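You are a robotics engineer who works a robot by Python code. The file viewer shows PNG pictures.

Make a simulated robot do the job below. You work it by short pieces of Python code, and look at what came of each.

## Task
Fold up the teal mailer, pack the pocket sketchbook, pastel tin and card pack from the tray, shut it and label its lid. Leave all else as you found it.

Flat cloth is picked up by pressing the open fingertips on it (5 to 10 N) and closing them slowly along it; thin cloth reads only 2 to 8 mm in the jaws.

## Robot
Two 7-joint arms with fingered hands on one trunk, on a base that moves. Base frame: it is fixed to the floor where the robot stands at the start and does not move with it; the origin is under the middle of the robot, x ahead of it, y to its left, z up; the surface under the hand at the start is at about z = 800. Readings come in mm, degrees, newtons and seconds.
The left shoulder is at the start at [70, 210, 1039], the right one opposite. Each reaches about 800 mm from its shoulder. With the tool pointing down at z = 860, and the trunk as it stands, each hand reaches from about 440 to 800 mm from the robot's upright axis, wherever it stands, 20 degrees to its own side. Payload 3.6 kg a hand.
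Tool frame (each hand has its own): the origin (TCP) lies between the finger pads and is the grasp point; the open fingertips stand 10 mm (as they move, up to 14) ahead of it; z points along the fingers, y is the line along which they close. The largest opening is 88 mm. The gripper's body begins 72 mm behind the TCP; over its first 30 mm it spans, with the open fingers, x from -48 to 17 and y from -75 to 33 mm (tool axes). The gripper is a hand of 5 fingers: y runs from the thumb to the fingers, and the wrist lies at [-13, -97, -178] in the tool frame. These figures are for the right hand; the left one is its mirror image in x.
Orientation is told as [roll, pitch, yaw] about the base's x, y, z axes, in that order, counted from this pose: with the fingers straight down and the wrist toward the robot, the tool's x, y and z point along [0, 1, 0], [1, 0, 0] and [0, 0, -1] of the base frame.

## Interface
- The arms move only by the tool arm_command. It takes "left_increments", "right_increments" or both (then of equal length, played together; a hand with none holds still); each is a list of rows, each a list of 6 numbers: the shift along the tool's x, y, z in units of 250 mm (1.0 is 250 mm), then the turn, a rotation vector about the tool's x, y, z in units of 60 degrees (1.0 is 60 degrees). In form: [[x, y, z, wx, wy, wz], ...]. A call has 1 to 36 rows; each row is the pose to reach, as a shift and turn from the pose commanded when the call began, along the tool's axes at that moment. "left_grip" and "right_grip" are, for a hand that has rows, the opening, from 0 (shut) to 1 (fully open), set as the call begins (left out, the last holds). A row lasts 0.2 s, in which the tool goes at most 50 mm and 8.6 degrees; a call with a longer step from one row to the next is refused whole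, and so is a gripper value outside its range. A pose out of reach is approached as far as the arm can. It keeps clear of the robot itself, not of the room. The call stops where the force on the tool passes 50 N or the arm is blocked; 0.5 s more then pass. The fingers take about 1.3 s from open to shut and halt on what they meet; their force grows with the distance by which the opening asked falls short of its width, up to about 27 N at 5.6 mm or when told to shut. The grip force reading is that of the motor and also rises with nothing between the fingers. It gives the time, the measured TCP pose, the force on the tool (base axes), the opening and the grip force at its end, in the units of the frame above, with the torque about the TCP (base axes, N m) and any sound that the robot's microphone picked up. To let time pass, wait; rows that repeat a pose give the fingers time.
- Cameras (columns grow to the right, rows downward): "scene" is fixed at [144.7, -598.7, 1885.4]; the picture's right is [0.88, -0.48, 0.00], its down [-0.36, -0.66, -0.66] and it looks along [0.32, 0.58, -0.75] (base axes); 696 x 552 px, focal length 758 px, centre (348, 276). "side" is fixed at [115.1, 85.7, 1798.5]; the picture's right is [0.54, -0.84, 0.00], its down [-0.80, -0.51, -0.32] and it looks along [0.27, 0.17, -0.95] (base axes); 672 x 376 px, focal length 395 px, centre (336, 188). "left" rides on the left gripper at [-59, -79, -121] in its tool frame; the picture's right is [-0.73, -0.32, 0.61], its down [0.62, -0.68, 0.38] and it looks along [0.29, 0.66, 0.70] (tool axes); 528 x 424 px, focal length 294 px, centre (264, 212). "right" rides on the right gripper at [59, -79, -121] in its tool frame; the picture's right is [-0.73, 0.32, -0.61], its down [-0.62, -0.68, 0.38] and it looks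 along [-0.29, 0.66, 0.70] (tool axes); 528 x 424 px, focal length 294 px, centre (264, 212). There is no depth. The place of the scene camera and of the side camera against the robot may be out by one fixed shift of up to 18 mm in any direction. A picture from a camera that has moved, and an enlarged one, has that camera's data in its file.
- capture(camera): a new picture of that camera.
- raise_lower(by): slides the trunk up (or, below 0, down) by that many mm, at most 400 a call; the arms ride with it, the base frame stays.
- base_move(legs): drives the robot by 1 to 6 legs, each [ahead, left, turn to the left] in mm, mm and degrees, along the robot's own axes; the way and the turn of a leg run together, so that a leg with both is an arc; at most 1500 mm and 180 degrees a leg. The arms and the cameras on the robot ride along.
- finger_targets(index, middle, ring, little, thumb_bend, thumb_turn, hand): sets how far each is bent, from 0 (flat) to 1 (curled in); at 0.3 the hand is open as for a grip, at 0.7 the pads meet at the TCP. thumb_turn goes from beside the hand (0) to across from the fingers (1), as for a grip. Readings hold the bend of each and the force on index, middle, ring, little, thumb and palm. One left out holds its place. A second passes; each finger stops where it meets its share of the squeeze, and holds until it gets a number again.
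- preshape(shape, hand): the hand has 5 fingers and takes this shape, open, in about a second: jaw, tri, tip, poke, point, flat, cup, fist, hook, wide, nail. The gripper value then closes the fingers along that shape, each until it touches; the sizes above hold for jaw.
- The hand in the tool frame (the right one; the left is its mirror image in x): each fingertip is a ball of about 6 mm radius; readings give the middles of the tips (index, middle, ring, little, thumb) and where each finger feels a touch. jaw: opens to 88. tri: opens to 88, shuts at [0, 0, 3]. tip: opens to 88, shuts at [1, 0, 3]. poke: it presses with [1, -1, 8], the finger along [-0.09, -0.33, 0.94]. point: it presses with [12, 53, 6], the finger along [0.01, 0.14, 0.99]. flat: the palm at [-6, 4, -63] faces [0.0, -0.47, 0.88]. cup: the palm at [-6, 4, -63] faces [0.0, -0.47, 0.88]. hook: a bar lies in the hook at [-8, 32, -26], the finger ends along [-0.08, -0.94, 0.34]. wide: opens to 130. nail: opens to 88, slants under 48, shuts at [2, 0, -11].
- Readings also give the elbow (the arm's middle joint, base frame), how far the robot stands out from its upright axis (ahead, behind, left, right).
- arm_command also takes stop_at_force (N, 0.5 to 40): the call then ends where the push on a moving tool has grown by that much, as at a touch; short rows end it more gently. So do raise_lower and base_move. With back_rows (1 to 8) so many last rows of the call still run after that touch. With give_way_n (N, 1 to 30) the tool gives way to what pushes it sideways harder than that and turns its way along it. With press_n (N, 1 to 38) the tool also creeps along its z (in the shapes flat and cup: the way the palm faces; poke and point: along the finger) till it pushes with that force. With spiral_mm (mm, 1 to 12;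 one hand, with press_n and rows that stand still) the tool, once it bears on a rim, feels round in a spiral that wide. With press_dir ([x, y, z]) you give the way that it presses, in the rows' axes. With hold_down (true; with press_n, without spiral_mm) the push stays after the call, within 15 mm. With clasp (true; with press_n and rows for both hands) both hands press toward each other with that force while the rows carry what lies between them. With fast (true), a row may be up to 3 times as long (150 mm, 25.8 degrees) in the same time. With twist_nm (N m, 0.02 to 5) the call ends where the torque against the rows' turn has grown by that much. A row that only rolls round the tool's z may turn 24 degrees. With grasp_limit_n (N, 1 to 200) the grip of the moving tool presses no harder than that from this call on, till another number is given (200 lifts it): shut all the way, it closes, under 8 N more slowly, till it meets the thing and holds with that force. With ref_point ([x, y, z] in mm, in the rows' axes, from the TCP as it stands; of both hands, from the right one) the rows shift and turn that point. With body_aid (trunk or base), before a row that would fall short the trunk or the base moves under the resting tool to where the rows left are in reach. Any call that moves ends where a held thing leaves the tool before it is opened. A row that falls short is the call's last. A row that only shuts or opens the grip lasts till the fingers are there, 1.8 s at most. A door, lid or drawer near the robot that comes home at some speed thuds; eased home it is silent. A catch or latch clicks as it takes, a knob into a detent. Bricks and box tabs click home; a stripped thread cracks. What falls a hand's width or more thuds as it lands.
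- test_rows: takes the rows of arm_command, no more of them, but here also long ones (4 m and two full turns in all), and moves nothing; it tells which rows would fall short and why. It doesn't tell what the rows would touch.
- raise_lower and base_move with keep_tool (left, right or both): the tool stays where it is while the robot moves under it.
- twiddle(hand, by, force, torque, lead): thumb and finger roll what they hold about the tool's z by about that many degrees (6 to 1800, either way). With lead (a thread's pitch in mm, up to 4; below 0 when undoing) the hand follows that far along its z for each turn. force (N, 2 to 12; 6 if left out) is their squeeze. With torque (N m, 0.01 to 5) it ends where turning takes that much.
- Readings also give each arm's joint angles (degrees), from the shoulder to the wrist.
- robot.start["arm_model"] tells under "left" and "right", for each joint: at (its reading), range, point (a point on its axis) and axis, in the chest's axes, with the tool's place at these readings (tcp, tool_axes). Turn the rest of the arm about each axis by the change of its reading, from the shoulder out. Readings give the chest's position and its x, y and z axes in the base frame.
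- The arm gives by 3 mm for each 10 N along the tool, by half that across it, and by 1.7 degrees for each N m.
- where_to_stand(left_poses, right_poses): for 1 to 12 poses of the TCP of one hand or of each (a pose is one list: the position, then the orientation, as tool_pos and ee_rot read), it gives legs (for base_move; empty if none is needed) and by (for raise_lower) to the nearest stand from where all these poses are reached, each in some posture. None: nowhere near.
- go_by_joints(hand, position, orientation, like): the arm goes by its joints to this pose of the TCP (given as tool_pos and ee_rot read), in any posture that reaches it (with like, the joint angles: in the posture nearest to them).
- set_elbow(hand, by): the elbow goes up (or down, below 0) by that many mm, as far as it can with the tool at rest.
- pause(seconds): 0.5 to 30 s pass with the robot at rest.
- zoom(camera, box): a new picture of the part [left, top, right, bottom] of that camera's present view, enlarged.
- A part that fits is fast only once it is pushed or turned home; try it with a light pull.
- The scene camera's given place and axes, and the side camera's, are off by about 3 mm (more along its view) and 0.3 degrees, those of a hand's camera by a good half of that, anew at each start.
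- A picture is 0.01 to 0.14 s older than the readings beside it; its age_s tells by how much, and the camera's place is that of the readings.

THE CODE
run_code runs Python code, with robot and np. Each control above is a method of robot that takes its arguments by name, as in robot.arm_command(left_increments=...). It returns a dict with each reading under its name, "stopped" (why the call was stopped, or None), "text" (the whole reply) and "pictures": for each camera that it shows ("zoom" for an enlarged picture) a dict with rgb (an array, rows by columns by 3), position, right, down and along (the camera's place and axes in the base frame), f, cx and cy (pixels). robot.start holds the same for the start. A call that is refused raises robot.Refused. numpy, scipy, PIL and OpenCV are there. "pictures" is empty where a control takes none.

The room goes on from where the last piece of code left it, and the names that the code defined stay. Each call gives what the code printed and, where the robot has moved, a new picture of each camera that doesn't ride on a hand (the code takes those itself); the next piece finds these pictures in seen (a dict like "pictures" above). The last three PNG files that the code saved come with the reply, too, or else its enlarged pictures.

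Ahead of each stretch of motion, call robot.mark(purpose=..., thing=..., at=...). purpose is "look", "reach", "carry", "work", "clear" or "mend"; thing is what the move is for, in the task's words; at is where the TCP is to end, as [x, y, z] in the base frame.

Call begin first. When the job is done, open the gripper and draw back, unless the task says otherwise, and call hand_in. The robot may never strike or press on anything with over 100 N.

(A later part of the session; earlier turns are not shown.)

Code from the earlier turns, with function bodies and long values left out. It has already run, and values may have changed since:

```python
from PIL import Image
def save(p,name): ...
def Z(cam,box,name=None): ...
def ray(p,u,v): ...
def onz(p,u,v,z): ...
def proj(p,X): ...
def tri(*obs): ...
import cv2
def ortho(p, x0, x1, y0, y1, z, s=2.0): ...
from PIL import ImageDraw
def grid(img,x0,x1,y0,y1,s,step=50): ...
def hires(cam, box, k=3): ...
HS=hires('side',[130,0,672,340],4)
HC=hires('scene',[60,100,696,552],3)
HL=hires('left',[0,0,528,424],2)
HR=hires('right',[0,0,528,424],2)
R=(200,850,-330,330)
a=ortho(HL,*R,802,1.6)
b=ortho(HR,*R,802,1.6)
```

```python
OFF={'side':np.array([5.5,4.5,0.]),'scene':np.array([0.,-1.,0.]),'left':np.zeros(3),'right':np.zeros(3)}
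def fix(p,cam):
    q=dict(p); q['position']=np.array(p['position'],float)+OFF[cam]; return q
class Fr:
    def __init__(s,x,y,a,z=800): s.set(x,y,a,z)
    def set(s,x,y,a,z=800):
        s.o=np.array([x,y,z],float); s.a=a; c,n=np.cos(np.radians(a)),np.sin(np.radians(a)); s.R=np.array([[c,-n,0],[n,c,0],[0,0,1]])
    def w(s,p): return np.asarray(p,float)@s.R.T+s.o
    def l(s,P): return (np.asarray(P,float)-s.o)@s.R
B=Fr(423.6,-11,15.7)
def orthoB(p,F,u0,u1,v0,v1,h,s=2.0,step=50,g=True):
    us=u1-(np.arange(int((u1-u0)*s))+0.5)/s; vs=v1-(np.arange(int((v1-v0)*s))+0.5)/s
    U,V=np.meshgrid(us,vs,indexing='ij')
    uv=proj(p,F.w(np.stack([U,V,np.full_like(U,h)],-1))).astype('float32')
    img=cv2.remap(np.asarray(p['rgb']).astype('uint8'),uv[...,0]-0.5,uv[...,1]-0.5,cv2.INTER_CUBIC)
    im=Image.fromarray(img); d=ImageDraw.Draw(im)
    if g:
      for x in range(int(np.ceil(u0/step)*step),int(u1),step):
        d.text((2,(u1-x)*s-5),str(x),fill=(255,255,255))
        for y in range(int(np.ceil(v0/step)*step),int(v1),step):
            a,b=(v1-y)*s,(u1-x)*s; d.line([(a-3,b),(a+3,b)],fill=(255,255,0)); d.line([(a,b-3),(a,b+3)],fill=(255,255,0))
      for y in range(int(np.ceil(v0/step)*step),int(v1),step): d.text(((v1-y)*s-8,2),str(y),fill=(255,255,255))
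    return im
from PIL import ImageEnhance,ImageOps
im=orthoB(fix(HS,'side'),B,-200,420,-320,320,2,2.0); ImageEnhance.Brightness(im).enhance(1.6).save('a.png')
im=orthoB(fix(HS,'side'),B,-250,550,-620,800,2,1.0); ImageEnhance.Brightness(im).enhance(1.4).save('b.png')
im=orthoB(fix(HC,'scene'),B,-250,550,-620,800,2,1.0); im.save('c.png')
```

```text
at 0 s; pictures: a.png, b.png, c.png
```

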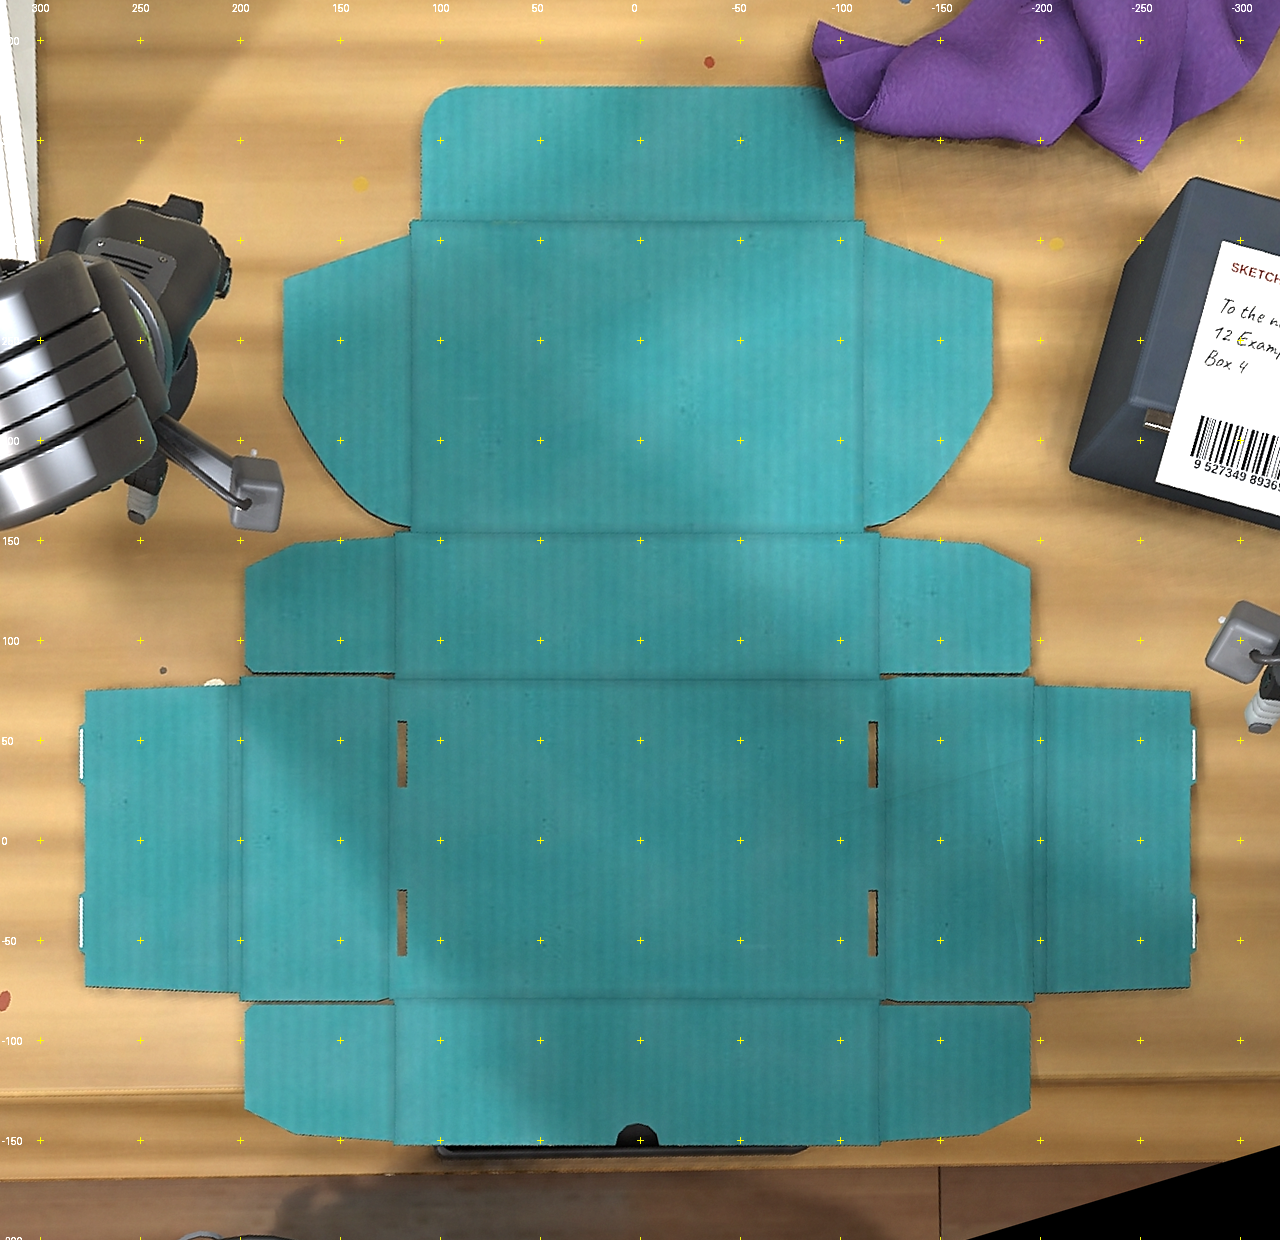

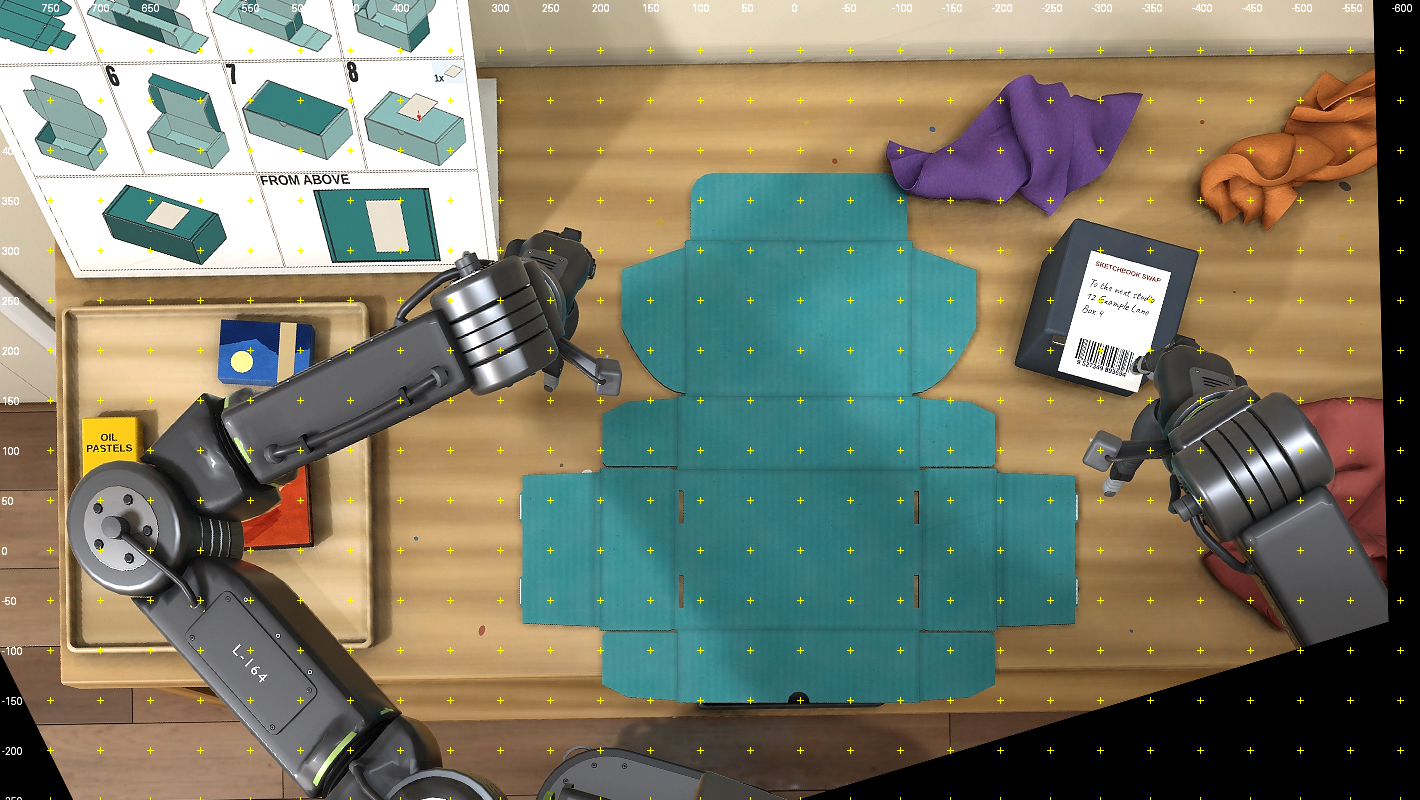

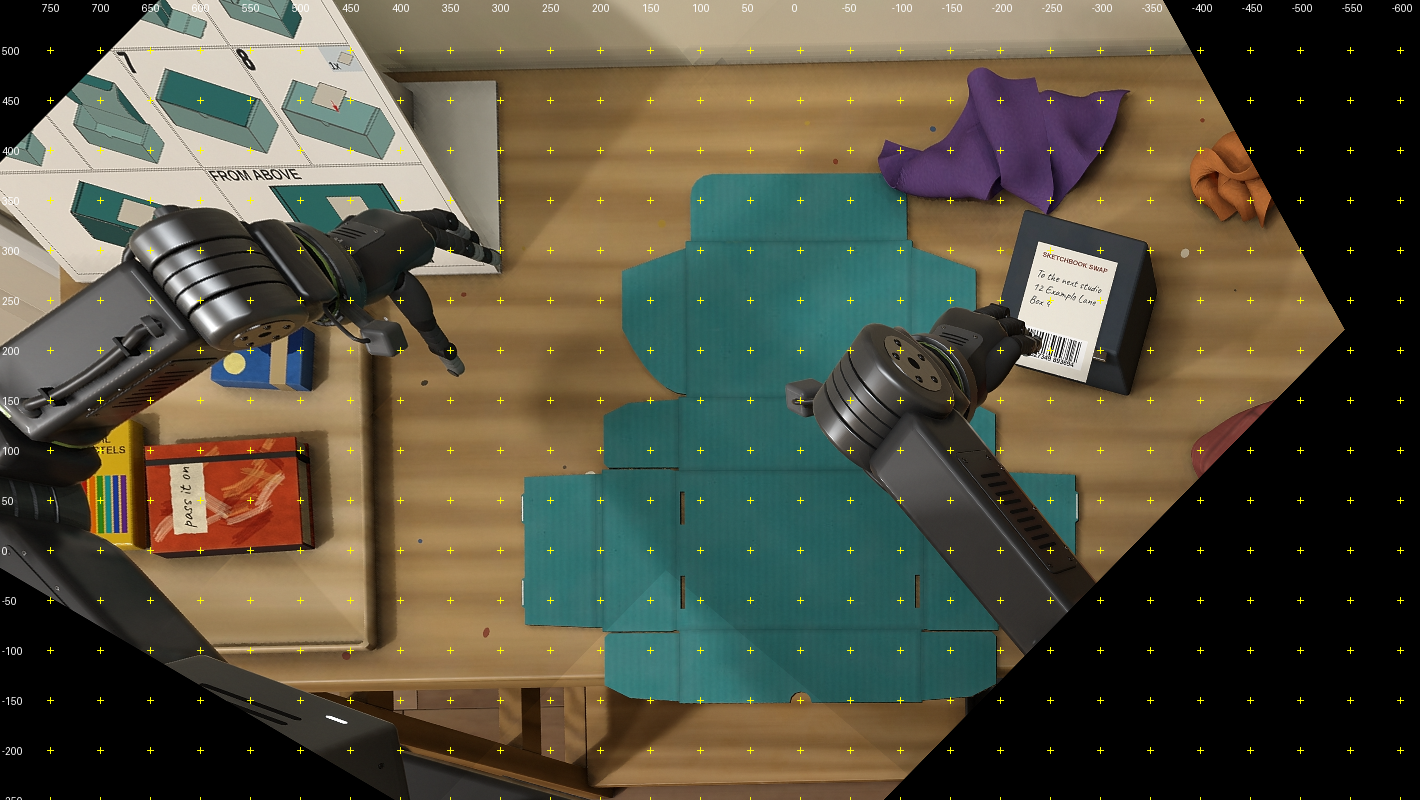

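```python
B.set(*B.w([0.5,1,0])[:2],15.7); print(B.o, B.l([1.2,2.8,800]))
Z('right',[170,310,270,400],'a.png'); Z('left',[185,150,285,240],'b.png'); Z('scene',[235,165,345,260],'c.png')
from scipy.spatial.transform import Rotation as Ro
from scipy.optimize import least_squares
R0=np.array([[0,1,0],[1,0,0],[0,0,-1.]]).T
def RPY(r): return Ro.from_euler('xyz',r,degrees=True).as_matrix()@R0
def toRPY(Rm): return Ro.from_matrix(Rm@R0.T).as_euler('xyz',degrees=True)
AM=robot.start['arm_model']
def rod(a,t):
    a=np.asarray(a,float); a=a/np.linalg.norm(a); K=np.array([[0,-a[2],a[1]],[a[2],0,-a[0]],[-a[1],a[0],0]]); t=np.radians(t)
    return np.eye(3)+np.sin(t)*K+(1-np.cos(t))*K@K
def fk(h,q,full=False):
    m=AM[h]; Rm=np.eye(3); t=np.zeros(3); pts=[]
    for i in range(7):
        p=np.array(m['point'][i]); Ri=rod(m['axis'][i],q[i]-m['at'][i])
        pts.append(Rm@p+t); t=Rm@(p-Ri@p)+t; Rm=Rm@Ri
    P=Rm@np.array(m['tcp'])+t; Rt=Rm@np.array(m['tool_axes']).T
    return (P,Rt,pts) if full else (P,Rt)
def ik(h,P,Rt,q0,reg=0.02):
    lo,hi=np.array(AM[h]['range']).T; mid=(lo+hi)/2
    def f(q):
        p,r=fk(h,q); return np.r_[p-P,200*Ro.from_matrix(r@Rt.T).as_rotvec(),reg*(q-q0),1.0*((q-mid)/(hi-lo)*2)**5]
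    s=least_squares(f,np.clip(q0,lo+.01,hi-.01),bounds=(lo,hi),max_nfev=60); 
    return s.x,np.linalg.norm(s.fun[:3]),np.degrees(np.linalg.norm(s.fun[3:6])/200)
def rz(a): return rod([0,0,1],a)
def ry(a): return rod([0,1,0],a)
def rx(a): return rod([1,0,0],a)
def OR(yaw=0,pitch=0,roll=0): # box-frame orientation; pitch<0: fingers tilt forward
    return rz(yaw)@ry(pitch)@rx(roll)@R0
tests={'front':([-225,-30,15],OR(0)),'front2':([-140,-30,80],OR(0)),'hold':([20,-20,10],OR(60)),'hold90':([20,0,10],OR(90)),'scoop':([0,-240,10],OR(90)),'roll':([0,-124,30],OR(90)),'rollhi':([0,-170,150],OR(90)),
'back':([200,-150,10],OR(90)),'back2':([110,-150,120],OR(90)),'back3':([120,-60,60],OR(0)),'lid':([110,0,300],OR(0))}
for du,dz in [(-500,0),(-500,120),(-560,0),(-560,120),(-500,220)]:
    print('stand',du,dz)
    for k,(p,Rt) in tests.items():
        P=np.array(p,float)-np.array([du,0,1038.5+dz-800])
        q,e,a=ik('right',P,Rt,np.array(AM['right']['at']))
        print('  ',k,np.round(q).astype(int),round(e,1),round(a,1))
```

```text
[423.81074543  -9.90200803 800.        ] [-403.40670754  126.58677448    0.        ]
stand -500 0
   front [ 122   -2 -119  144 -111   78  -32] 18.6 5.0
   front2 [ 124   21 -114  140 -111   76  -58] 0.0 0.0
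   hold [  91   34 -100  100  -96   43 -172] 0.0 0.0
   hold90 [ 118   11 -147   87 -164  -30  -98] 6.2 5.6
   scoop [ 122   53 -147  120 -119   18 -172] 54.2 29.8
   roll [ 126   36 -147  119 -105    9 -172] 34.7 21.5
   rollhi [ 145   44 -147  127  -96   19 -172] 54.7 31.8
   back [  86    8 -147    8 -164  -78 -102] 22.1 13.5
   back2 [ 131   33 -147  107 -101    7 -172] 52.2 35.7
   back3 [  97   24 -100   86 -118   67 -110] 0.0 0.0
   lid [ 125    8 -103   62  -85   77 -126] 0.0 0.0
stand -500 120
   front [ 105  -14 -142  140 -140   81  -12] 0.0 0.0
   front2 [ 104   15 -126  136 -135   81  -48] 0.0 0.0
   hold [  80   30 -107   91 -105   31 -172] 0.0 0.0
   hold90 [ 100    9 -147   78 -164  -25 -106] 2.7 4.1
   scoop [  94   43 -147   76 -164  -43 -133] 27.2 16.7
   roll [ 107   33 -147  107 -115    2 -172] 24.2 16.6
   rollhi [ 126   43 -147  121 -110   14 -172] 42.2 24.8
   back [  77    8 -147   12 -164  -64 -110] 32.6 13.4
   back2 [  99   20 -147   47 -164  -65 -108] 13.3 14.1
   back3 [  82   23 -100   81 -132   61 -106] 0.0 0.0
   lid [ 113   14 -102   78 -101   73 -113] 0.0 0.0
stand -560 0
   front [ 117   13 -121  143 -124   79  -44] 0.0 0.0
   front2 [ 118   25 -112  130 -114   76  -70] 0.0 0.0
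   hold [  98   27 -112   89  -90   35 -172] 8.4 5.5
   hold90 [ 110    8 -147   68 -164  -42  -97] 5.3 7.5
   scoop [ 119   48 -147  110 -121    9 -172] 51.6 32.9
   roll [ 123   32 -147  109 -105    5 -172] 38.5 26.0
   rollhi [ 140   40 -147  117  -99   14 -172] 55.7 35.4
   back [  88    8 -147   11 -164  -67 -104] 51.6 19.0
   back2 [ 126   29 -147   96 -103    2 -172] 56.2 39.9
   back3 [  93   17  -97   66 -115   63 -123] 0.0 0.0
   lid [ 117   -5  -96   29  -91   79 -145] 0.1 0.0
stand -560 120
   front [  98    6 -136  133 -145   81  -35] 0.0 0.0
   front2 [  97   23 -118  126 -136   79  -64] 0.0 0.0
   hold [  92   19 -128   80  -90   16 -172] 7.3 4.8
   hold90 [  94    5 -147   57 -164  -38 -105] 3.7 6.4
   scoop [  87   30 -147   47 -164  -63 -124] 18.8 13.5
   roll [  98   24 -147   70 -164  -39 -117] 10.0 10.9
   rollhi [ 123   39 -147  111 -111    8 -172] 43.8 28.8
   back [  78    7 -147   12 -164  -56 -111] 64.5 19.8
   back2 [  85    8 -147    7 -164  -81 -102] 7.4 11.9
   back3 [  81   14  -99   60 -125   54 -119] 0.0 0.0
   lid [ 107    6  -97   56 -102   71 -127] 0.0 0.0
stand -500 220
   front [  83   -4 -147  123 -153   81  -25] 6.0 3.6
   front2 [  88   13 -133  125 -151   81  -46] 0.0 0.0
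   hold [  78   19 -126   77 -100   12 -172] 0.1 0.1
   hold90 [  84    5 -147   61 -164  -27 -112] 1.9 3.0
   scoop [  82   35 -147   63 -164  -42 -135] 10.6 8.7
   roll [  89   25 -147   76 -164  -27 -126] 5.2 5.9
   rollhi [ 110   41 -147  111 -120    6 -172] 31.5 20.3
   back [  70    7 -147   12 -164  -53 -116] 53.3 15.4
   back2 [  87   17 -147   40 -164  -60 -114] 7.2 10.5
   back3 [  71   18 -102   69 -141   52 -104] 0.0 0.0
   lid [ 100   15 -102   82 -114   70 -106] 0.0 0.0
at 0 s; pictures: a.png, b.png, c.png
```

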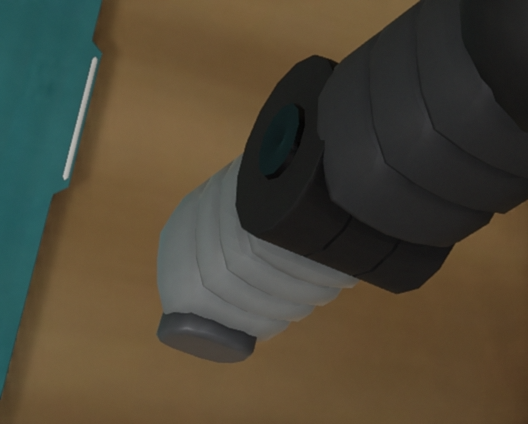

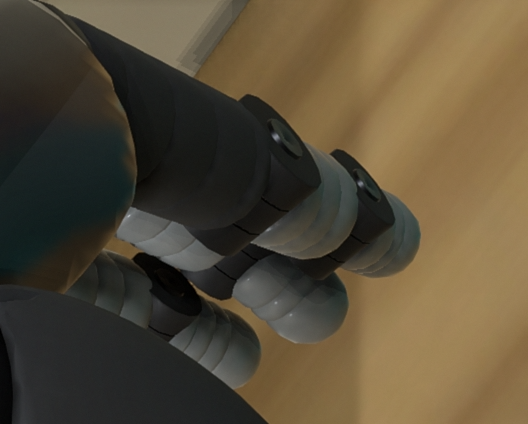

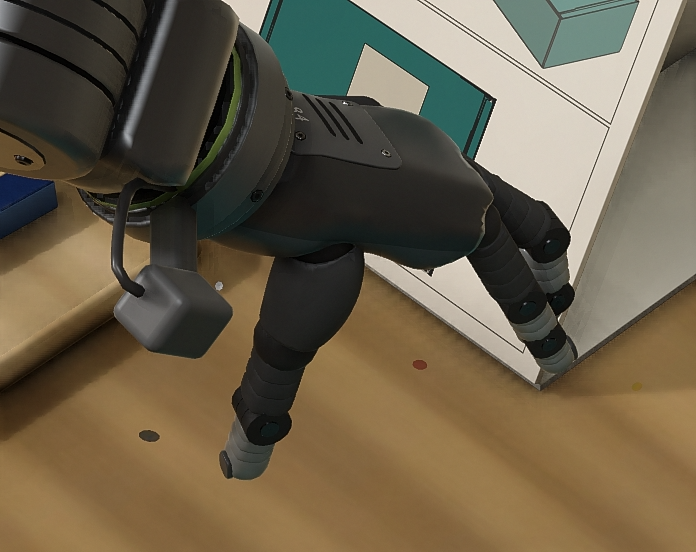

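```python
qL=np.array(AM['left']['at'])
tests.update({'scoopP':([0,-240,10],OR(90,-20)),'hold45':([20,-20,10],OR(45))})
for du,dz in [(-460,0),(-500,0),(-500,120),(-560,0),(-560,120),(-500,220)]:
    print('stand',du,dz)
    for k,(p,Rt) in tests.items():
        P=np.array(p,float)-np.array([du,0,1038.5+dz-800])
        q,e,a=ik('right',P,Rt,qL)
        print('  ',k,np.round(q).astype(int),round(e,1),round(a,1),np.round(fk('right',q,True)[2][3]+[du,0,238+dz]))
# shelf
pS=robot.capture(camera='side')['pictures']['side']
save(hires('scene',[330,0,696,200],2),'a.png')
```

```text
stand -460 0
   front [ 126  -13 -114  144   78  -78  156] 27.4 7.7 [-149. -117.  403.]
   front2 [ 127   16 -111  144   74  -78  129] 5.5 1.5 [-146. -269.  413.]
   hold [ 78  38 -85 110  72 -55  14] 0.0 0.0 [-139. -377.  186.]
   hold90 [ 73  31 -76  96  94 -64 -30] 0.0 0.0 [-125. -342.  163.]
   scoop [ 69  65 -72 100 113 -70 -61] 0.0 0.0 [-245. -476.  191.]
   roll [ 72  51 -73 106 104 -67 -41] 0.0 0.0 [-187. -433.  181.]
   rollhi [ 91  57 -75 103 119 -78 -43] 0.0 0.0 [-201. -451.  249.]
   back [  87   10 -111   14  147  -81  -92] 3.8 1.2 [ -87. -236.  215.]
   back2 [ 90  38 -79  71 117 -80 -57] 0.0 0.0 [-134. -378.  244.]
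   back3 [ 95  29 -97  98  58 -73  76] 0.0 0.0 [-111. -332.  261.]
   lid [ 128   13 -102   75   94  -79   61] 0.0 0.0 [-148. -250.  422.]
   scoopP [ 49  65 -53  93 129 -71 -77] 0.0 0.0 [-267. -478.  153.]
   hold45 [ 80  37 -88 114  59 -59  38] 0.0 0.0 [-135. -374.  193.]
stand -500 0
   front [ 122   -1 -118  144   69  -79  148] 18.5 5.0 [-166. -178.  389.]
   front2 [ 122   22 -112  140   69  -78  122] 0.0 0.0 [-178. -298.  388.]
   hold [ 77  34 -82 100  76 -55   5] 0.0 0.0 [-169. -360.  182.]
   hold90 [ 73  26 -74  85  96 -66 -38] 0.0 0.0 [-155. -320.  163.]
   scoop [ 71  58 -73  90 113 -74 -65] 0.0 0.0 [-255. -456.  187.]
   roll [ 73  46 -72  95 105 -70 -47] 0.0 0.0 [-207. -412.  180.]
   rollhi [ 92  51 -78  92 120 -79 -48] 0.0 0.0 [-218. -431.  254.]
   back [ 85   9 -90  11 126 -78 -92] 23.5 6.8 [-126. -228.  214.]
   back2 [ 95  30 -88  54 125 -81 -67] 0.0 0.0 [-154. -338.  265.]
   back3 [ 92  25 -94  86  59 -71  68] 0.0 0.0 [-143. -313.  250.]
   lid [ 123    8 -100   62   92  -79   54] 0.0 0.0 [-173. -226.  404.]
   scoopP [ 55  58 -56  82 127 -75 -79] 0.0 0.0 [-273. -457.  147.]
   hold45 [ 79  35 -86 105  64 -57  30] 0.0 0.0 [-168. -360.  192.]
stand -500 120
   front [ 105  -14 -142  140   40  -81  168] 0.1 0.0 [-143. -119.  411.]
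   front2 [ 104   15 -126  136   45  -81  132] 0.0 0.0 [-135. -266.  416.]
   hold [ 67  32 -89  91  69 -42   2] 0.0 0.0 [-178. -346.  250.]
   hold90 [ 61  23 -75  75  90 -59 -48] 0.0 0.0 [-172. -303.  222.]
   scoop [ 55  52 -68  81 107 -67 -75] 0.0 0.0 [-256. -437.  247.]
   roll [ 59  43 -72  88  98 -62 -56] 0.0 0.0 [-218. -398.  241.]
   rollhi [ 73  52 -72  94 109 -72 -53] 0.0 0.0 [-227. -434.  306.]
   back [ 74   8 -86  11 123 -67 -98] 34.8 9.6 [-136. -225.  276.]
   back2 [ 76  29 -73  54 109 -77 -71] 0.0 0.0 [-157. -334.  300.]
   back3 [ 76  23 -91  81  44 -65  70] 0.0 0.0 [-148. -305.  287.]
   lid [110  14 -98  78  76 -75  66] 0.0 0.0 [-146. -258.  459.]
   scoopP [ 43  49 -52  69 122 -74 -93] 0.0 0.0 [-270. -427.  211.]
   hold45 [ 68  32 -92  96  51 -45  30] 0.0 0.0 [-178. -347.  253.]
stand -560 0
   front [ 115   14 -120  143   56  -81  135] 0.0 0.0 [-211. -261.  353.]
   front2 [ 116   26 -110  130   66  -78  109] 0.0 0.0 [-229. -319.  354.]
   hold [ 76  27 -78  82  82 -57  -8] 0.0 0.0 [-214. -326.  176.]
   hold90 [ 75  17 -72  63  99 -70 -51] 0.0 0.0 [-199. -275.  170.]
   scoop [ 76  47 -75  70 114 -78 -72] 0.0 0.0 [-269. -417.  189.]
   roll [ 76  37 -73  76 107 -74 -56] 0.0 0.0 [-236. -373.  185.]
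   rollhi [ 97  42 -84  73 123 -81 -58] 0.0 0.0 [-246. -392.  270.]
   back [ 85   8 -84  11 120 -70 -92] 54.0 15.2 [-186. -225.  214.]
   back2 [ 103   13 -128   24  164  -81  -86] 9.6 3.6 [-192. -255.  288.]
   back3 [ 89  17 -89  66  60 -67  55] 0.0 0.0 [-191. -272.  236.]
   lid [115  -5 -91  29  84 -80  35] 0.1 0.0 [-219. -153.  368.]
   scoopP [ 66  47 -63  61 128 -81 -85] 0.0 0.0 [-279. -416.  156.]
   hold45 [ 79  29 -84  88  70 -55  17] 0.0 0.0 [-214. -332.  188.]
stand -560 120
   front [  98    6 -136  133   35  -81  145] 0.0 0.0 [-186. -220.  381.]
   front2 [  94   24 -116  126   43  -81  114] 0.0 0.0 [-202. -311.  369.]
   hold [ 65  24 -81  73  78 -46 -15] 0.0 0.0 [-226. -309.  239.]
   hold90 [ 63  12 -70  51  94 -64 -63] 0.0 0.0 [-215. -247.  230.]
   scoop [ 60  41 -68  59 107 -73 -83] 0.0 0.0 [-270. -390.  245.]
   roll [ 62  33 -70  68 100 -68 -66] 0.0 0.0 [-246. -353.  241.]
   rollhi [ 77  42 -74  75 111 -76 -61] 0.0 0.0 [-250. -394.  310.]
   back [ 74   8 -81  11 118 -60 -98] 66.8 17.5 [-195. -222.  279.]
   back2 [ 84   9 -93  12 129 -81 -92] 9.1 2.7 [-187. -230.  328.]
   back3 [ 76  15 -89  60  49 -58  57] 0.0 0.0 [-197. -259.  287.]
   lid [104   6 -92  56  74 -74  52] 0.0 0.0 [-194. -215.  433.]
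   scoopP [  56   37  -60   43  124  -81 -101] 0.1 0.0 [-268. -374.  225.]
   hold45 [ 68  25 -89  79  63 -43  15] 0.0 0.0 [-223. -316.  253.]
stand -500 220
   front [-12  19 -56 124 -30 -81  57] 0.0 0.0 [-477. -289.  164.]
   front2 [  88   13 -133  125   29  -81  134] 0.0 0.0 [-130. -256.  427.]
   hold [ 58  26 -92  76  69 -32  -7] 0.0 0.0 [-187. -317.  305.]
   hold90 [ 52  15 -73  58  89 -54 -63] 0.0 0.0 [-190. -265.  277.]
   scoop [ 45  43 -64  65 103 -64 -87] 0.0 0.0 [-252. -399.  295.]
   roll [ 49  36 -71  75  95 -57 -68] 0.0 0.0 [-226. -368.  293.]
   rollhi [ 60  49 -71  89 103 -65 -60] 0.0 0.0 [-234. -422.  356.]
   back [  66    8  -91   11  129  -55 -104] 55.0 13.8 [-152. -222.  332.]
   back2 [ 66  23 -67  42 103 -74 -81] 0.0 0.0 [-160. -303.  350.]
   back3 [ 65  18 -91  69  34 -55  70] 0.0 0.0 [-162. -280.  330.]
   lid [ 97  16 -97  82  62 -73  73] 0.0 0.0 [-132. -266.  492.]
   scoopP [  40   36  -51   45  119  -76 -109] 0.0 0.0 [-250. -374.  272.]
   hold45 [ 59  26 -95  82  45 -34  29] 0.0 0.0 [-188. -320.  306.]
at 0 s; pictures: a.png
```

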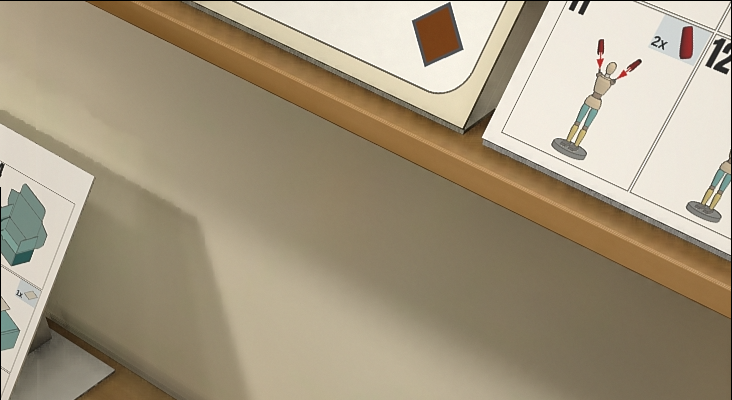

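```python
def tipP(p,Rt,off): return np.array(p,float)-Rt@np.array(off,float)
TH=[0,-50,1]; IXL=[-9,85,-16]; RGL=[27,86,-16]
T={}
for k,p,Rt,off in [('front0',[-142,0,-12],OR(-50),RGL),('front0b',[-142,0,-12],OR(-35),RGL),('front1',[-60,0,55],OR(-50),RGL),('scoopLid',[170,152,6],OR(-60,-30),TH),('scoopLid2',[140,125,80],OR(-75,-30),TH),
  ('st2',[170,95,35],OR(-80),IXL),('st2b',[170,95,35],OR(-65),IXL),('st2_90',[87,95,100],OR(-80),IXL),('st2_120',[36,95,90],OR(-90),IXL),('side',[0,285,6],OR(-90,-30),TH),('side15',[0,285,6],OR(-90,-15),TH),('sideV',[0,131,135],OR(-90,-20),TH),('roll',[0,124,30],OR(-90),[0,0,0]),
  ('book',[68,552,20],OR(0),[0,0,0]),('tin',[84,672,20],OR(0),[0,0,0]),('tin90',[84,672,20],OR(-90),[0,0,0]),('cards',[209,517,20],OR(0),[0,0,0]),('place',[0,0,20],OR(0),[0,0,0])]:
    T[k]=(tipP(p,Rt,off),Rt)
for du,dz in [(-440,40),(-470,40),(-470,120),(-500,40)]:
    print('stand',du,dz)
    for k,(p,Rt) in T.items():
        P=np.array(p,float)-np.array([du,0,1038.5+dz-800])
        q,e,a=ik('left',P,Rt,qL)
        print('  ',k,np.round(q).astype(int),round(e,1),round(a,1),np.round(fk('left',q,True)[2][3]+[du,0,238+dz]))
Z('scene',[60,280,360,552],'a.png'); Z('side',[260,250,560,376],'b.png')
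```

```text
stand -440 40
   front0 [  85   32 -127  144   22  -59   81] 45.6 7.6 [-104.  355.  236.]
   front0b [  98   -6 -135  144   30  -81  131] 41.3 6.6 [-70. 158. 301.]
   front1 [  91   45 -107  144   50  -58   60] 18.0 4.4 [-136.  408.  275.]
   scoopLid [  93   38 -124   74   21   26   69] 0.0 0.0 [-117.  381.  276.]
   scoopLid2 [ 56  35 -44  79 108 -60 -54] 0.0 0.0 [-143.  368.  147.]
   st2 [ 71  36 -69  62 104 -72 -62] 0.0 0.0 [-119.  367.  201.]
   st2b [ 68  44 -70  80  95 -61 -38] 0.0 0.0 [-147.  404.  197.]
   st2_90 [ 74  52 -71  93 106 -70 -45] 0.0 0.0 [-168.  435.  231.]
   st2_120 [ 73  55 -72  98 110 -71 -52] 0.0 0.0 [-180.  446.  229.]
   side [ 33  64 -40  92 135 -72 -86] 0.0 0.0 [-272.  478.  164.]
   side15 [ 49  68 -58  99 125 -66 -76] 0.0 0.0 [-258.  484.  198.]
   sideV [ 62  52 -53 111 114 -64 -41] 0.0 0.0 [-181.  437.  196.]
   roll [ 67  54 -74 110 100 -62 -41] 0.0 0.0 [-181.  440.  205.]
   book [ 72  83 -84  78  95 -41  -7] 0.0 0.0 [-310.  511.  261.]
   tin [ 70  58 -52  16  97 -61 -54] 0.3 0.1 [-198.  460.  232.]
   tin90 [  93   56 -143   20  164  -81 -136] 60.3 21.5 [-186.  455.  264.]
   cards [ 72  50 -66  36  87 -51 -20] 0.0 0.0 [-161.  427.  222.]
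   place [  97   19 -113  120   49  -79  111] 0.0 0.0 [-75. 284. 306.]
stand -470 40
   front0 [  81   40 -120  144   24  -59   72] 30.0 5.2 [-156.  386.  225.]
   front0b [  88   15 -127  144   25  -81  108] 31.1 4.6 [-102.  269.  250.]
   front1 [ 78  49 -94 144  47 -64  52] 2.3 0.5 [-184.  422.  231.]
   scoopLid [  91   33 -123   63   19   32   73] 0.0 0.0 [-132.  357.  267.]
   scoopLid2 [ 59  30 -44  68 108 -63 -59] 0.0 0.0 [-154.  345.  156.]
   st2 [ 73  28 -68  47 104 -75 -69] 0.0 0.0 [-128.  331.  208.]
   st2b [ 69  38 -68  69  96 -63 -43] 0.0 0.0 [-159.  379.  196.]
   st2_90 [ 75  47 -71  84 106 -71 -49] 0.0 0.0 [-179.  417.  231.]
   st2_120 [ 75  50 -73  89 110 -73 -56] 0.0 0.0 [-191.  429.  230.]
   side [ 40  59 -44  84 134 -75 -86] 0.0 0.0 [-275.  464.  159.]
   side15 [ 51  62 -57  91 123 -70 -76] 0.0 0.0 [-264.  470.  186.]
   sideV [ 64  48 -53 103 114 -66 -44] 0.0 0.0 [-195.  422.  196.]
   roll [ 67  50 -73 102 101 -65 -45] 0.0 0.0 [-196.  426.  202.]
   book [ 69  77 -78  71  94 -43 -10] 0.0 0.0 [-310.  503.  249.]
   tin [ 73  55 -60  11 102 -57 -55] 10.0 2.6 [-209.  446.  236.]
   tin90 [  90   53 -140   15  164  -81 -136] 72.1 23.2 [-204.  444.  256.]
   cards [ 78  36 -64  11  89 -50 -34] 6.0 1.5 [-144.  371.  236.]
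   place [  94   20 -110  114   48  -78  104] 0.0 0.0 [-105.  290.  290.]
stand -470 120
   front0 [  45   48 -104  140    5  -63   57] 0.0 0.0 [-246.  419.  195.]
   front0b [  41   39 -104  140   -4  -80   72] 0.0 0.0 [-239.  379.  159.]
   front1 [ 62  49 -96 138  30 -60  50] 0.0 0.0 [-205.  421.  252.]
   scoopLid [  78   28 -118   50   20   36   66] 0.0 0.0 [-128.  331.  287.]
   scoopLid2 [ 52  26 -42  62 108 -62 -70] 0.0 0.0 [-164.  328.  203.]
   st2 [ 66  21 -63  34 100 -72 -80] 0.1 0.0 [-127.  298.  253.]
   st2b [ 61  34 -66  62  94 -58 -51] 0.0 0.0 [-162.  360.  238.]
   st2_90 [ 65  45 -69  81 102 -66 -54] 0.0 0.0 [-185.  409.  270.]
   st2_120 [ 64  48 -70  86 105 -68 -62] 0.0 0.0 [-197.  421.  268.]
   side [ 35  53 -44  74 131 -76 -96] 0.0 0.0 [-271.  442.  204.]
   side15 [ 41  56 -54  83 119 -68 -85] 0.0 0.0 [-264.  452.  226.]
   sideV [ 54  47 -54 102 111 -62 -52] 0.0 0.0 [-210.  420.  240.]
   roll [ 58  47 -74  96  97 -59 -52] 0.0 0.0 [-203.  415.  245.]
   book [ 55  71 -73  63  98 -34 -15] 0.0 0.0 [-295.  492.  295.]
   tin [ 63  53 -62  11 113 -47 -60] 19.6 4.7 [-213.  439.  277.]
   tin90 [  72   52  -88   11  125  -79 -136] 82.7 23.6 [-202.  435.  294.]
   cards [ 69  35 -65  11  96 -40 -37] 16.1 3.6 [-150.  366.  276.]
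   place [  78   20 -108  108   34  -78  102] 0.0 0.0 [-113.  290.  289.]
stand -500 40
   front0 [  73   46 -110  144   27  -61   63] 13.8 2.4 [-211.  410.  201.]
   front0b [  81   28 -119  144   22  -79   94] 17.5 2.5 [-155.  331.  220.]
   front1 [ 77  49 -91 139  50 -62  47] 0.0 0.0 [-215.  422.  226.]
   scoopLid [ 58  22 -41  48 103 -54 -68] 0.0 0.0 [-174.  308.  142.]
   scoopLid2 [ 64  24 -44  55 109 -66 -65] 0.0 0.0 [-164.  318.  171.]
   st2 [ 79  13 -63  14 100 -80 -85] 0.7 0.2 [-131.  252.  233.]
   st2b [ 71  32 -66  56  96 -66 -50] 0.0 0.0 [-169.  348.  199.]
   st2_90 [ 77  42 -71  73 107 -73 -53] 0.0 0.0 [-190.  395.  233.]
   st2_120 [ 76  46 -74  80 111 -75 -60] 0.0 0.0 [-202.  410.  232.]
   side [ 47  55 -48  75 133 -78 -87] 0.0 0.0 [-277.  448.  159.]
   side15 [ 55  57 -58  82 122 -73 -78] 0.0 0.0 [-269.  453.  182.]
   sideV [ 66  44 -54  95 115 -69 -48] 0.0 0.0 [-209.  406.  198.]
   roll [ 68  45 -72  94 102 -67 -49] 0.0 0.0 [-211.  409.  200.]
   book [ 67  70 -73  62  93 -46 -13] 0.0 0.0 [-309.  489.  236.]
   tin [ 74  52 -61  11 101 -53 -53] 20.8 5.3 [-229.  438.  236.]
   tin90 [  87   51 -130   11  157  -81 -134] 85.7 25.0 [-223.  434.  250.]
   cards [ 78  35 -65  11  89 -46 -32] 21.0 5.0 [-169.  363.  235.]
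   place [  91   21 -106  108   48  -77   98] 0.0 0.0 [-136.  292.  276.]
at 0 s; pictures: a.png, b.png
```

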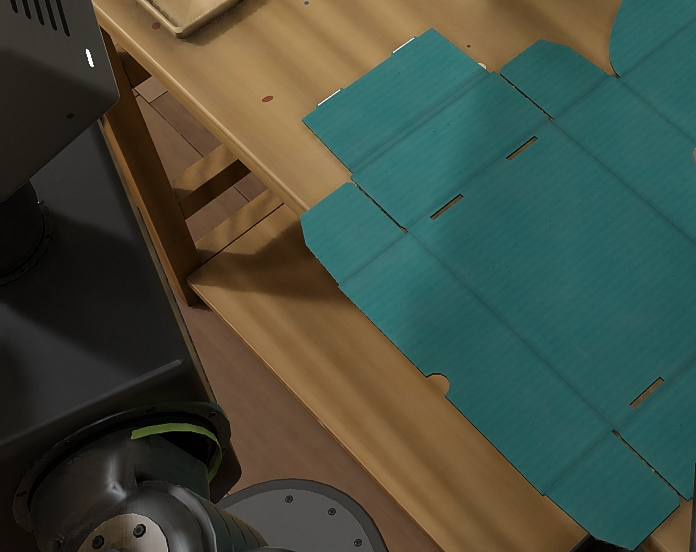

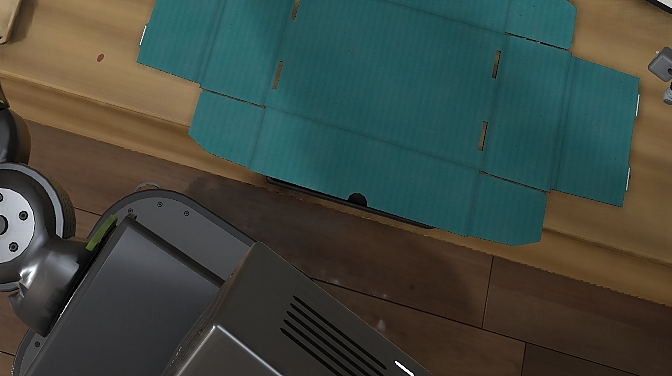

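```python
from scipy.spatial.transform import Slerp
ST={'r':robot.start}
def upd(r):
    if 'left_tool_pos' in r: ST['r']=r
    return r
def pose(h,F=None):
    F=F or B; r=ST['r']; return F.l(r[h+'_tool_pos']), F.R.T@RPY(r[h+'_ee_rot'])
def tips(h,F=None):
    p,Rt=pose(h,F); return p+np.array(ST['r'][h+'_fingertips'])@Rt.T
def ypr(Rt): return Ro.from_matrix(Rt@R0.T).as_euler('ZYX',degrees=True)
def show(hs=('left','right')):
    r=ST['r']; print('t',r['clock'],'stopped:',r.get('stopped'))
    for ln in r['text'].split('\n'):
        if any(w in ln.lower() for w in ('sound','heard','click','thud','short','microph')): print('  !',ln)
    for h in hs:
        p,Rt=pose(h); print(h,'tcp',np.round(p,1),'ypr',np.round(ypr(Rt),1),'F',np.round(np.array(r[h+'_wrist_force'])@B.R,1),'gap',r[h+'_finger_gap'],'ff',r[h+'_finger forces'],'q',np.round(r[h+'_joint angles']).astype(int))
def dense(h,wps,step=40,astep=7.5,start=None):
    p0,R_0=start or pose(h); out=[]
    for w in wps:
        p1=np.array(w[0],float); R1=R_0 if w[1] is None else w[1]; st=w[2] if len(w)>2 else step
        ang=np.degrees(Ro.from_matrix(R_0.T@R1).magnitude())
        n=max(1,int(np.ceil(max(np.linalg.norm(p1-p0)/st,ang/astep)-1e-6)))
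        rv=Ro.from_matrix(R_0.T@R1).as_rotvec()
        for i in range(1,n+1): out.append((p0+(p1-p0)*i/n,R_0@Ro.from_rotvec(rv*i/n).as_matrix()))
        p0,R_0=p1,R1
    return out
def rows(h,seq,start=None):
    p0,R_0=start or pose(h)
    return [np.r_[R_0.T@(p-p0)/250,np.degrees(Ro.from_matrix(R_0.T@Rt).as_rotvec())/60].round(5).tolist() for p,Rt in seq]
def test(h,wps,**k):
    seq=dense(h,wps,**k); 
    if len(seq)>36: seq=[seq[i] for i in np.linspace(0,len(seq)-1,36).astype(int)]
    print(h,len(seq),robot.test_rows(**{h+'_increments':rows(h,seq)})['text'])
def go(left=None,right=None,step=40,astep=7.5,lg=None,rg=None,quiet=False,**kw):
    S={h:dense(h,w,step,astep) for h,w in (('left',left),('right',right)) if w is not None}
    n=max(len(s) for s in S.values())
    for s in S.values(): s+= [s[-1]]*(n-len(s))
    k=int(np.ceil(n/36)); m=int(np.ceil(n/k))
    for i in range(0,n,m):
        a={h+'_increments':rows(h,s[i:i+m]) for h,s in S.items()}
        if i==0:
            if lg is not None: a['left_grip']=lg
            if rg is not None: a['right_grip']=rg
        r=upd(robot.arm_command(**a,**kw))
        if r.get('stopped'): break
    if not quiet: show(tuple(S))
    return r
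def mark(purpose,thing,p): robot.mark(purpose=purpose,thing=thing,at=np.round(B.w(p),1).tolist())
def drive(u,v,head=None):
    x,y,a=ST['r']['robot x, y, heading']; head=B.a if head is None else head
    t=B.w([u,v,0])[:2]-[x,y]; d=head-a; m=np.radians(a+d/2); s=np.sinc(np.radians(d)/2/np.pi)
    leg=[float((np.cos(m)*t[0]+np.sin(m)*t[1])/s),float((-np.sin(m)*t[0]+np.cos(m)*t[1])/s),float(d)]
    return leg
leg=drive(-494,18); print(leg)
mark('reach','teal mailer',[0,-30,120])
r=upd(robot.base_move(legs=[leg])); print(r['stopped'],r['robot x, y, heading'])
r=upd(robot.raise_lower(by=120)); print(r['text']); show()
print(B.l(r['chest position']))
```

```text
[-75.04641436919623, -120.38887485527822, 15.799999999999999]
None [-54.4, -130.0, 16.1]
clock: 4.2
left_tool_pos: [367.0, 248.0, 1059.9]
left_ee_rot: [-0.1, 0.3, 16.0]
left_wrist_force: [-1.1, 0.2, 1.0]
left_wrist_torque: [-0.01, 0.01, 0.0]
left_finger_gap: 87.6
left_finger_force: 0.0
left_shape: jaw
left_bend: [0.3, 0.3, 0.3, 0.3, 0.3, 0.97]
left_finger forces: [0.1, 0.0, 0.0, 0.0, 0.0, 0.0]
left_fingertips: [[-4.8, 48.6, 2.6], [9.3, 49.9, 2.9], [23.2, 50.2, 0.0], [35.7, 47.7, -16.1], [-0.5, -50.2, 1.3]]
left_joint angles: [90.6, 64.6, -75.4, 118.9, 67.7, -81.1, 54.2]
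left_elbow: [30.4, 390.3, 1168.8]
right_tool_pos: [518.8, -195.1, 1103.4]
right_ee_rot: [0.0, 0.2, 15.9]
right_wrist_force: [0.7, 0.7, -0.2]
right_wrist_torque: [-0.02, 0.01, 0.02]
right_finger_gap: 87.8
right_finger_force: 0.0
right_shape: jaw
right_bend: [0.3, 0.3, 0.3, 0.3, 0.3, 0.97]
right_finger forces: [0.0, 0.0, 0.0, 0.0, 0.1, 0.0]
right_fingertips: [[4.5, 48.9, 2.7], [-8.9, 50.7, 3.9], [-22.6, 50.0, 0.2], [-36.1, 48.2, -16.2], [-0.9, -49.5, 0.7]]
right_joint angles: [105.1, 56.9, -85.9, 110.8, -106.3, 81.0, -125.3]
right_elbow: [309.5, -490.8, 1212.1]
trunk travel left (down, up): [-695.0, 245.0]
robot x, y, heading: [-54.4, -130.0, 16.1]
stands out: [601.0, 267.0, 545.0, 518.0]
chest position: [-53.8, -128.4, 1161.0]
chest axes: [[0.962, 0.2732, -0.0029], [-0.2732, 0.962, -0.0001], [0.0027, 0.0009, 1.0]]
t 4.2 stopped: None
left tcp [ 15.1 263.7 259.9] ypr [ 0.3  0.3 -0.1] F [-1.   0.5  1. ] gap 87.6 ff [0.1, 0.0, 0.0, 0.0, 0.0, 0.0] q [ 91  65 -75 119  68 -81  54]
right tcp [  41.3 -204.   303.4] ypr [0.2 0.2 0. ] F [ 0.9  0.5 -0.2] gap 87.8 ff [0.0, 0.0, 0.0, 0.0, 0.1, 0.0] q [ 105   57  -86  111 -106   81 -125]
[-491.8575321    15.16464188  361.        ]
at 4 s; pictures: scene, side
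```

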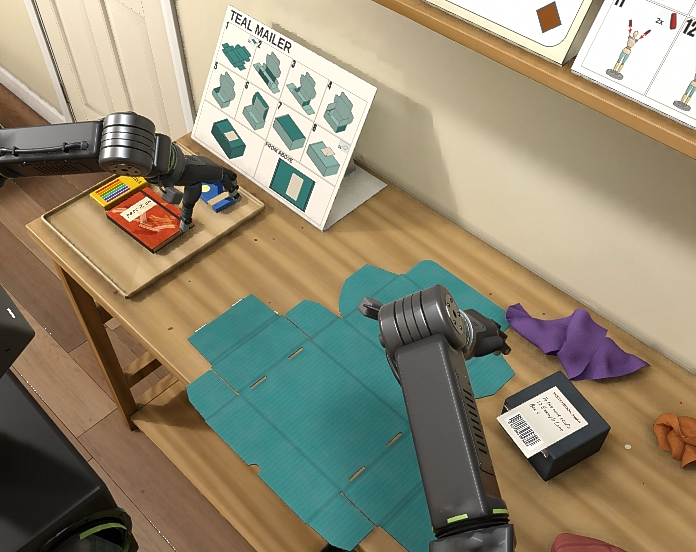

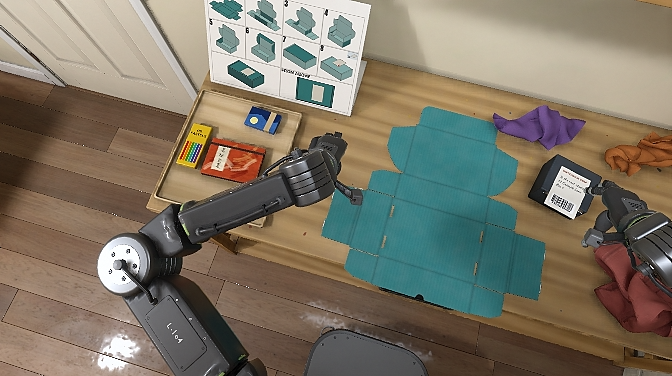

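```python
def cam(c): return fix(robot.capture(camera=c)['pictures'][c],c)
def HI(c,box,k): return fix(hires(c,box,k),c)
TS=HI('side',[160,85,310,200],6); TC=HI('scene',[80,160,260,260],6)
LS=HI('side',[515,145,615,228],6); LC=HI('scene',[490,365,620,485],6)
BD=HI('side',[200,0,380,115],6)
HL1=HI('left',[0,0,528,424],2); HR1=HI('right',[0,0,528,424],2)
def chestl(p,Rt):
    r=ST['r']; C=np.array(r['chest axes']).T; return C.T@(B.w(p)-r['chest position']), C.T@B.R@Rt
def IK(h,p,Rt,q0=None):
    q0=np.array(ST['r'][h+'_joint angles']) if q0 is None else np.array(q0,float)
    return ik(h,*chestl(p,Rt),q0)
def FK(h,q):
    r=ST['r']; C=np.array(r['chest axes']).T; P,Rt,pts=fk(h,q,True)
    return B.l(C@P+r['chest position']),B.R.T@C@Rt,[B.l(C@x+r['chest position']) for x in pts]
print(FK('right',ST['r']['right_joint angles'])[0],FK('left',ST['r']['left_joint angles'])[0])
q1,e,a=IK('right',[19,-48,130],OR(75),[65,32,-80,90,80,-50,-20]); print(q1,e,a)
q0=np.array(ST['r']['right_joint angles'])
for t in np.linspace(0,1,9):
    p,Rt,pts=FK('right',q0+(q1-q0)*t); print(np.round(p),np.round(pts[5]))
Image.fromarray(np.hstack([HL1['rgb'],HR1['rgb']])).save('a.png')
im=orthoB(HL1,B,-200,420,-320,320,2,1.6); im.save('b.png')
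im=orthoB(HR1,B,-200,420,-420,220,2,1.6); im.save('c.png')
```

```text
[  39.90953459 -204.67923084  305.33614244] [ 13.55619668 262.96596844 261.92802016]
[ 73.51837772  40.20795594 -77.22812593  97.99815295  90.98213766
 -58.80286302 -22.12222078] 0.001838059565479206 0.0006636082274706
[  40. -205.  305.] [ -57. -217.  483.]
[  5. -93. 305.] [ -44. -209.  465.]
[-14. -17. 360.] [ -33. -200.  445.]
[ 11.   9. 426.] [ -22. -191.  425.]
[ 77.  -7. 451.] [ -14. -182.  403.]
[145. -40. 406.] [  -6. -173.  380.]
[168. -63. 305.] [  -1. -164.  357.]
[121. -63. 195.] [   4. -154.  332.]
[ 19. -48. 130.] [   6. -145.  308.]
at 4 s; pictures: b.png, c.png
```

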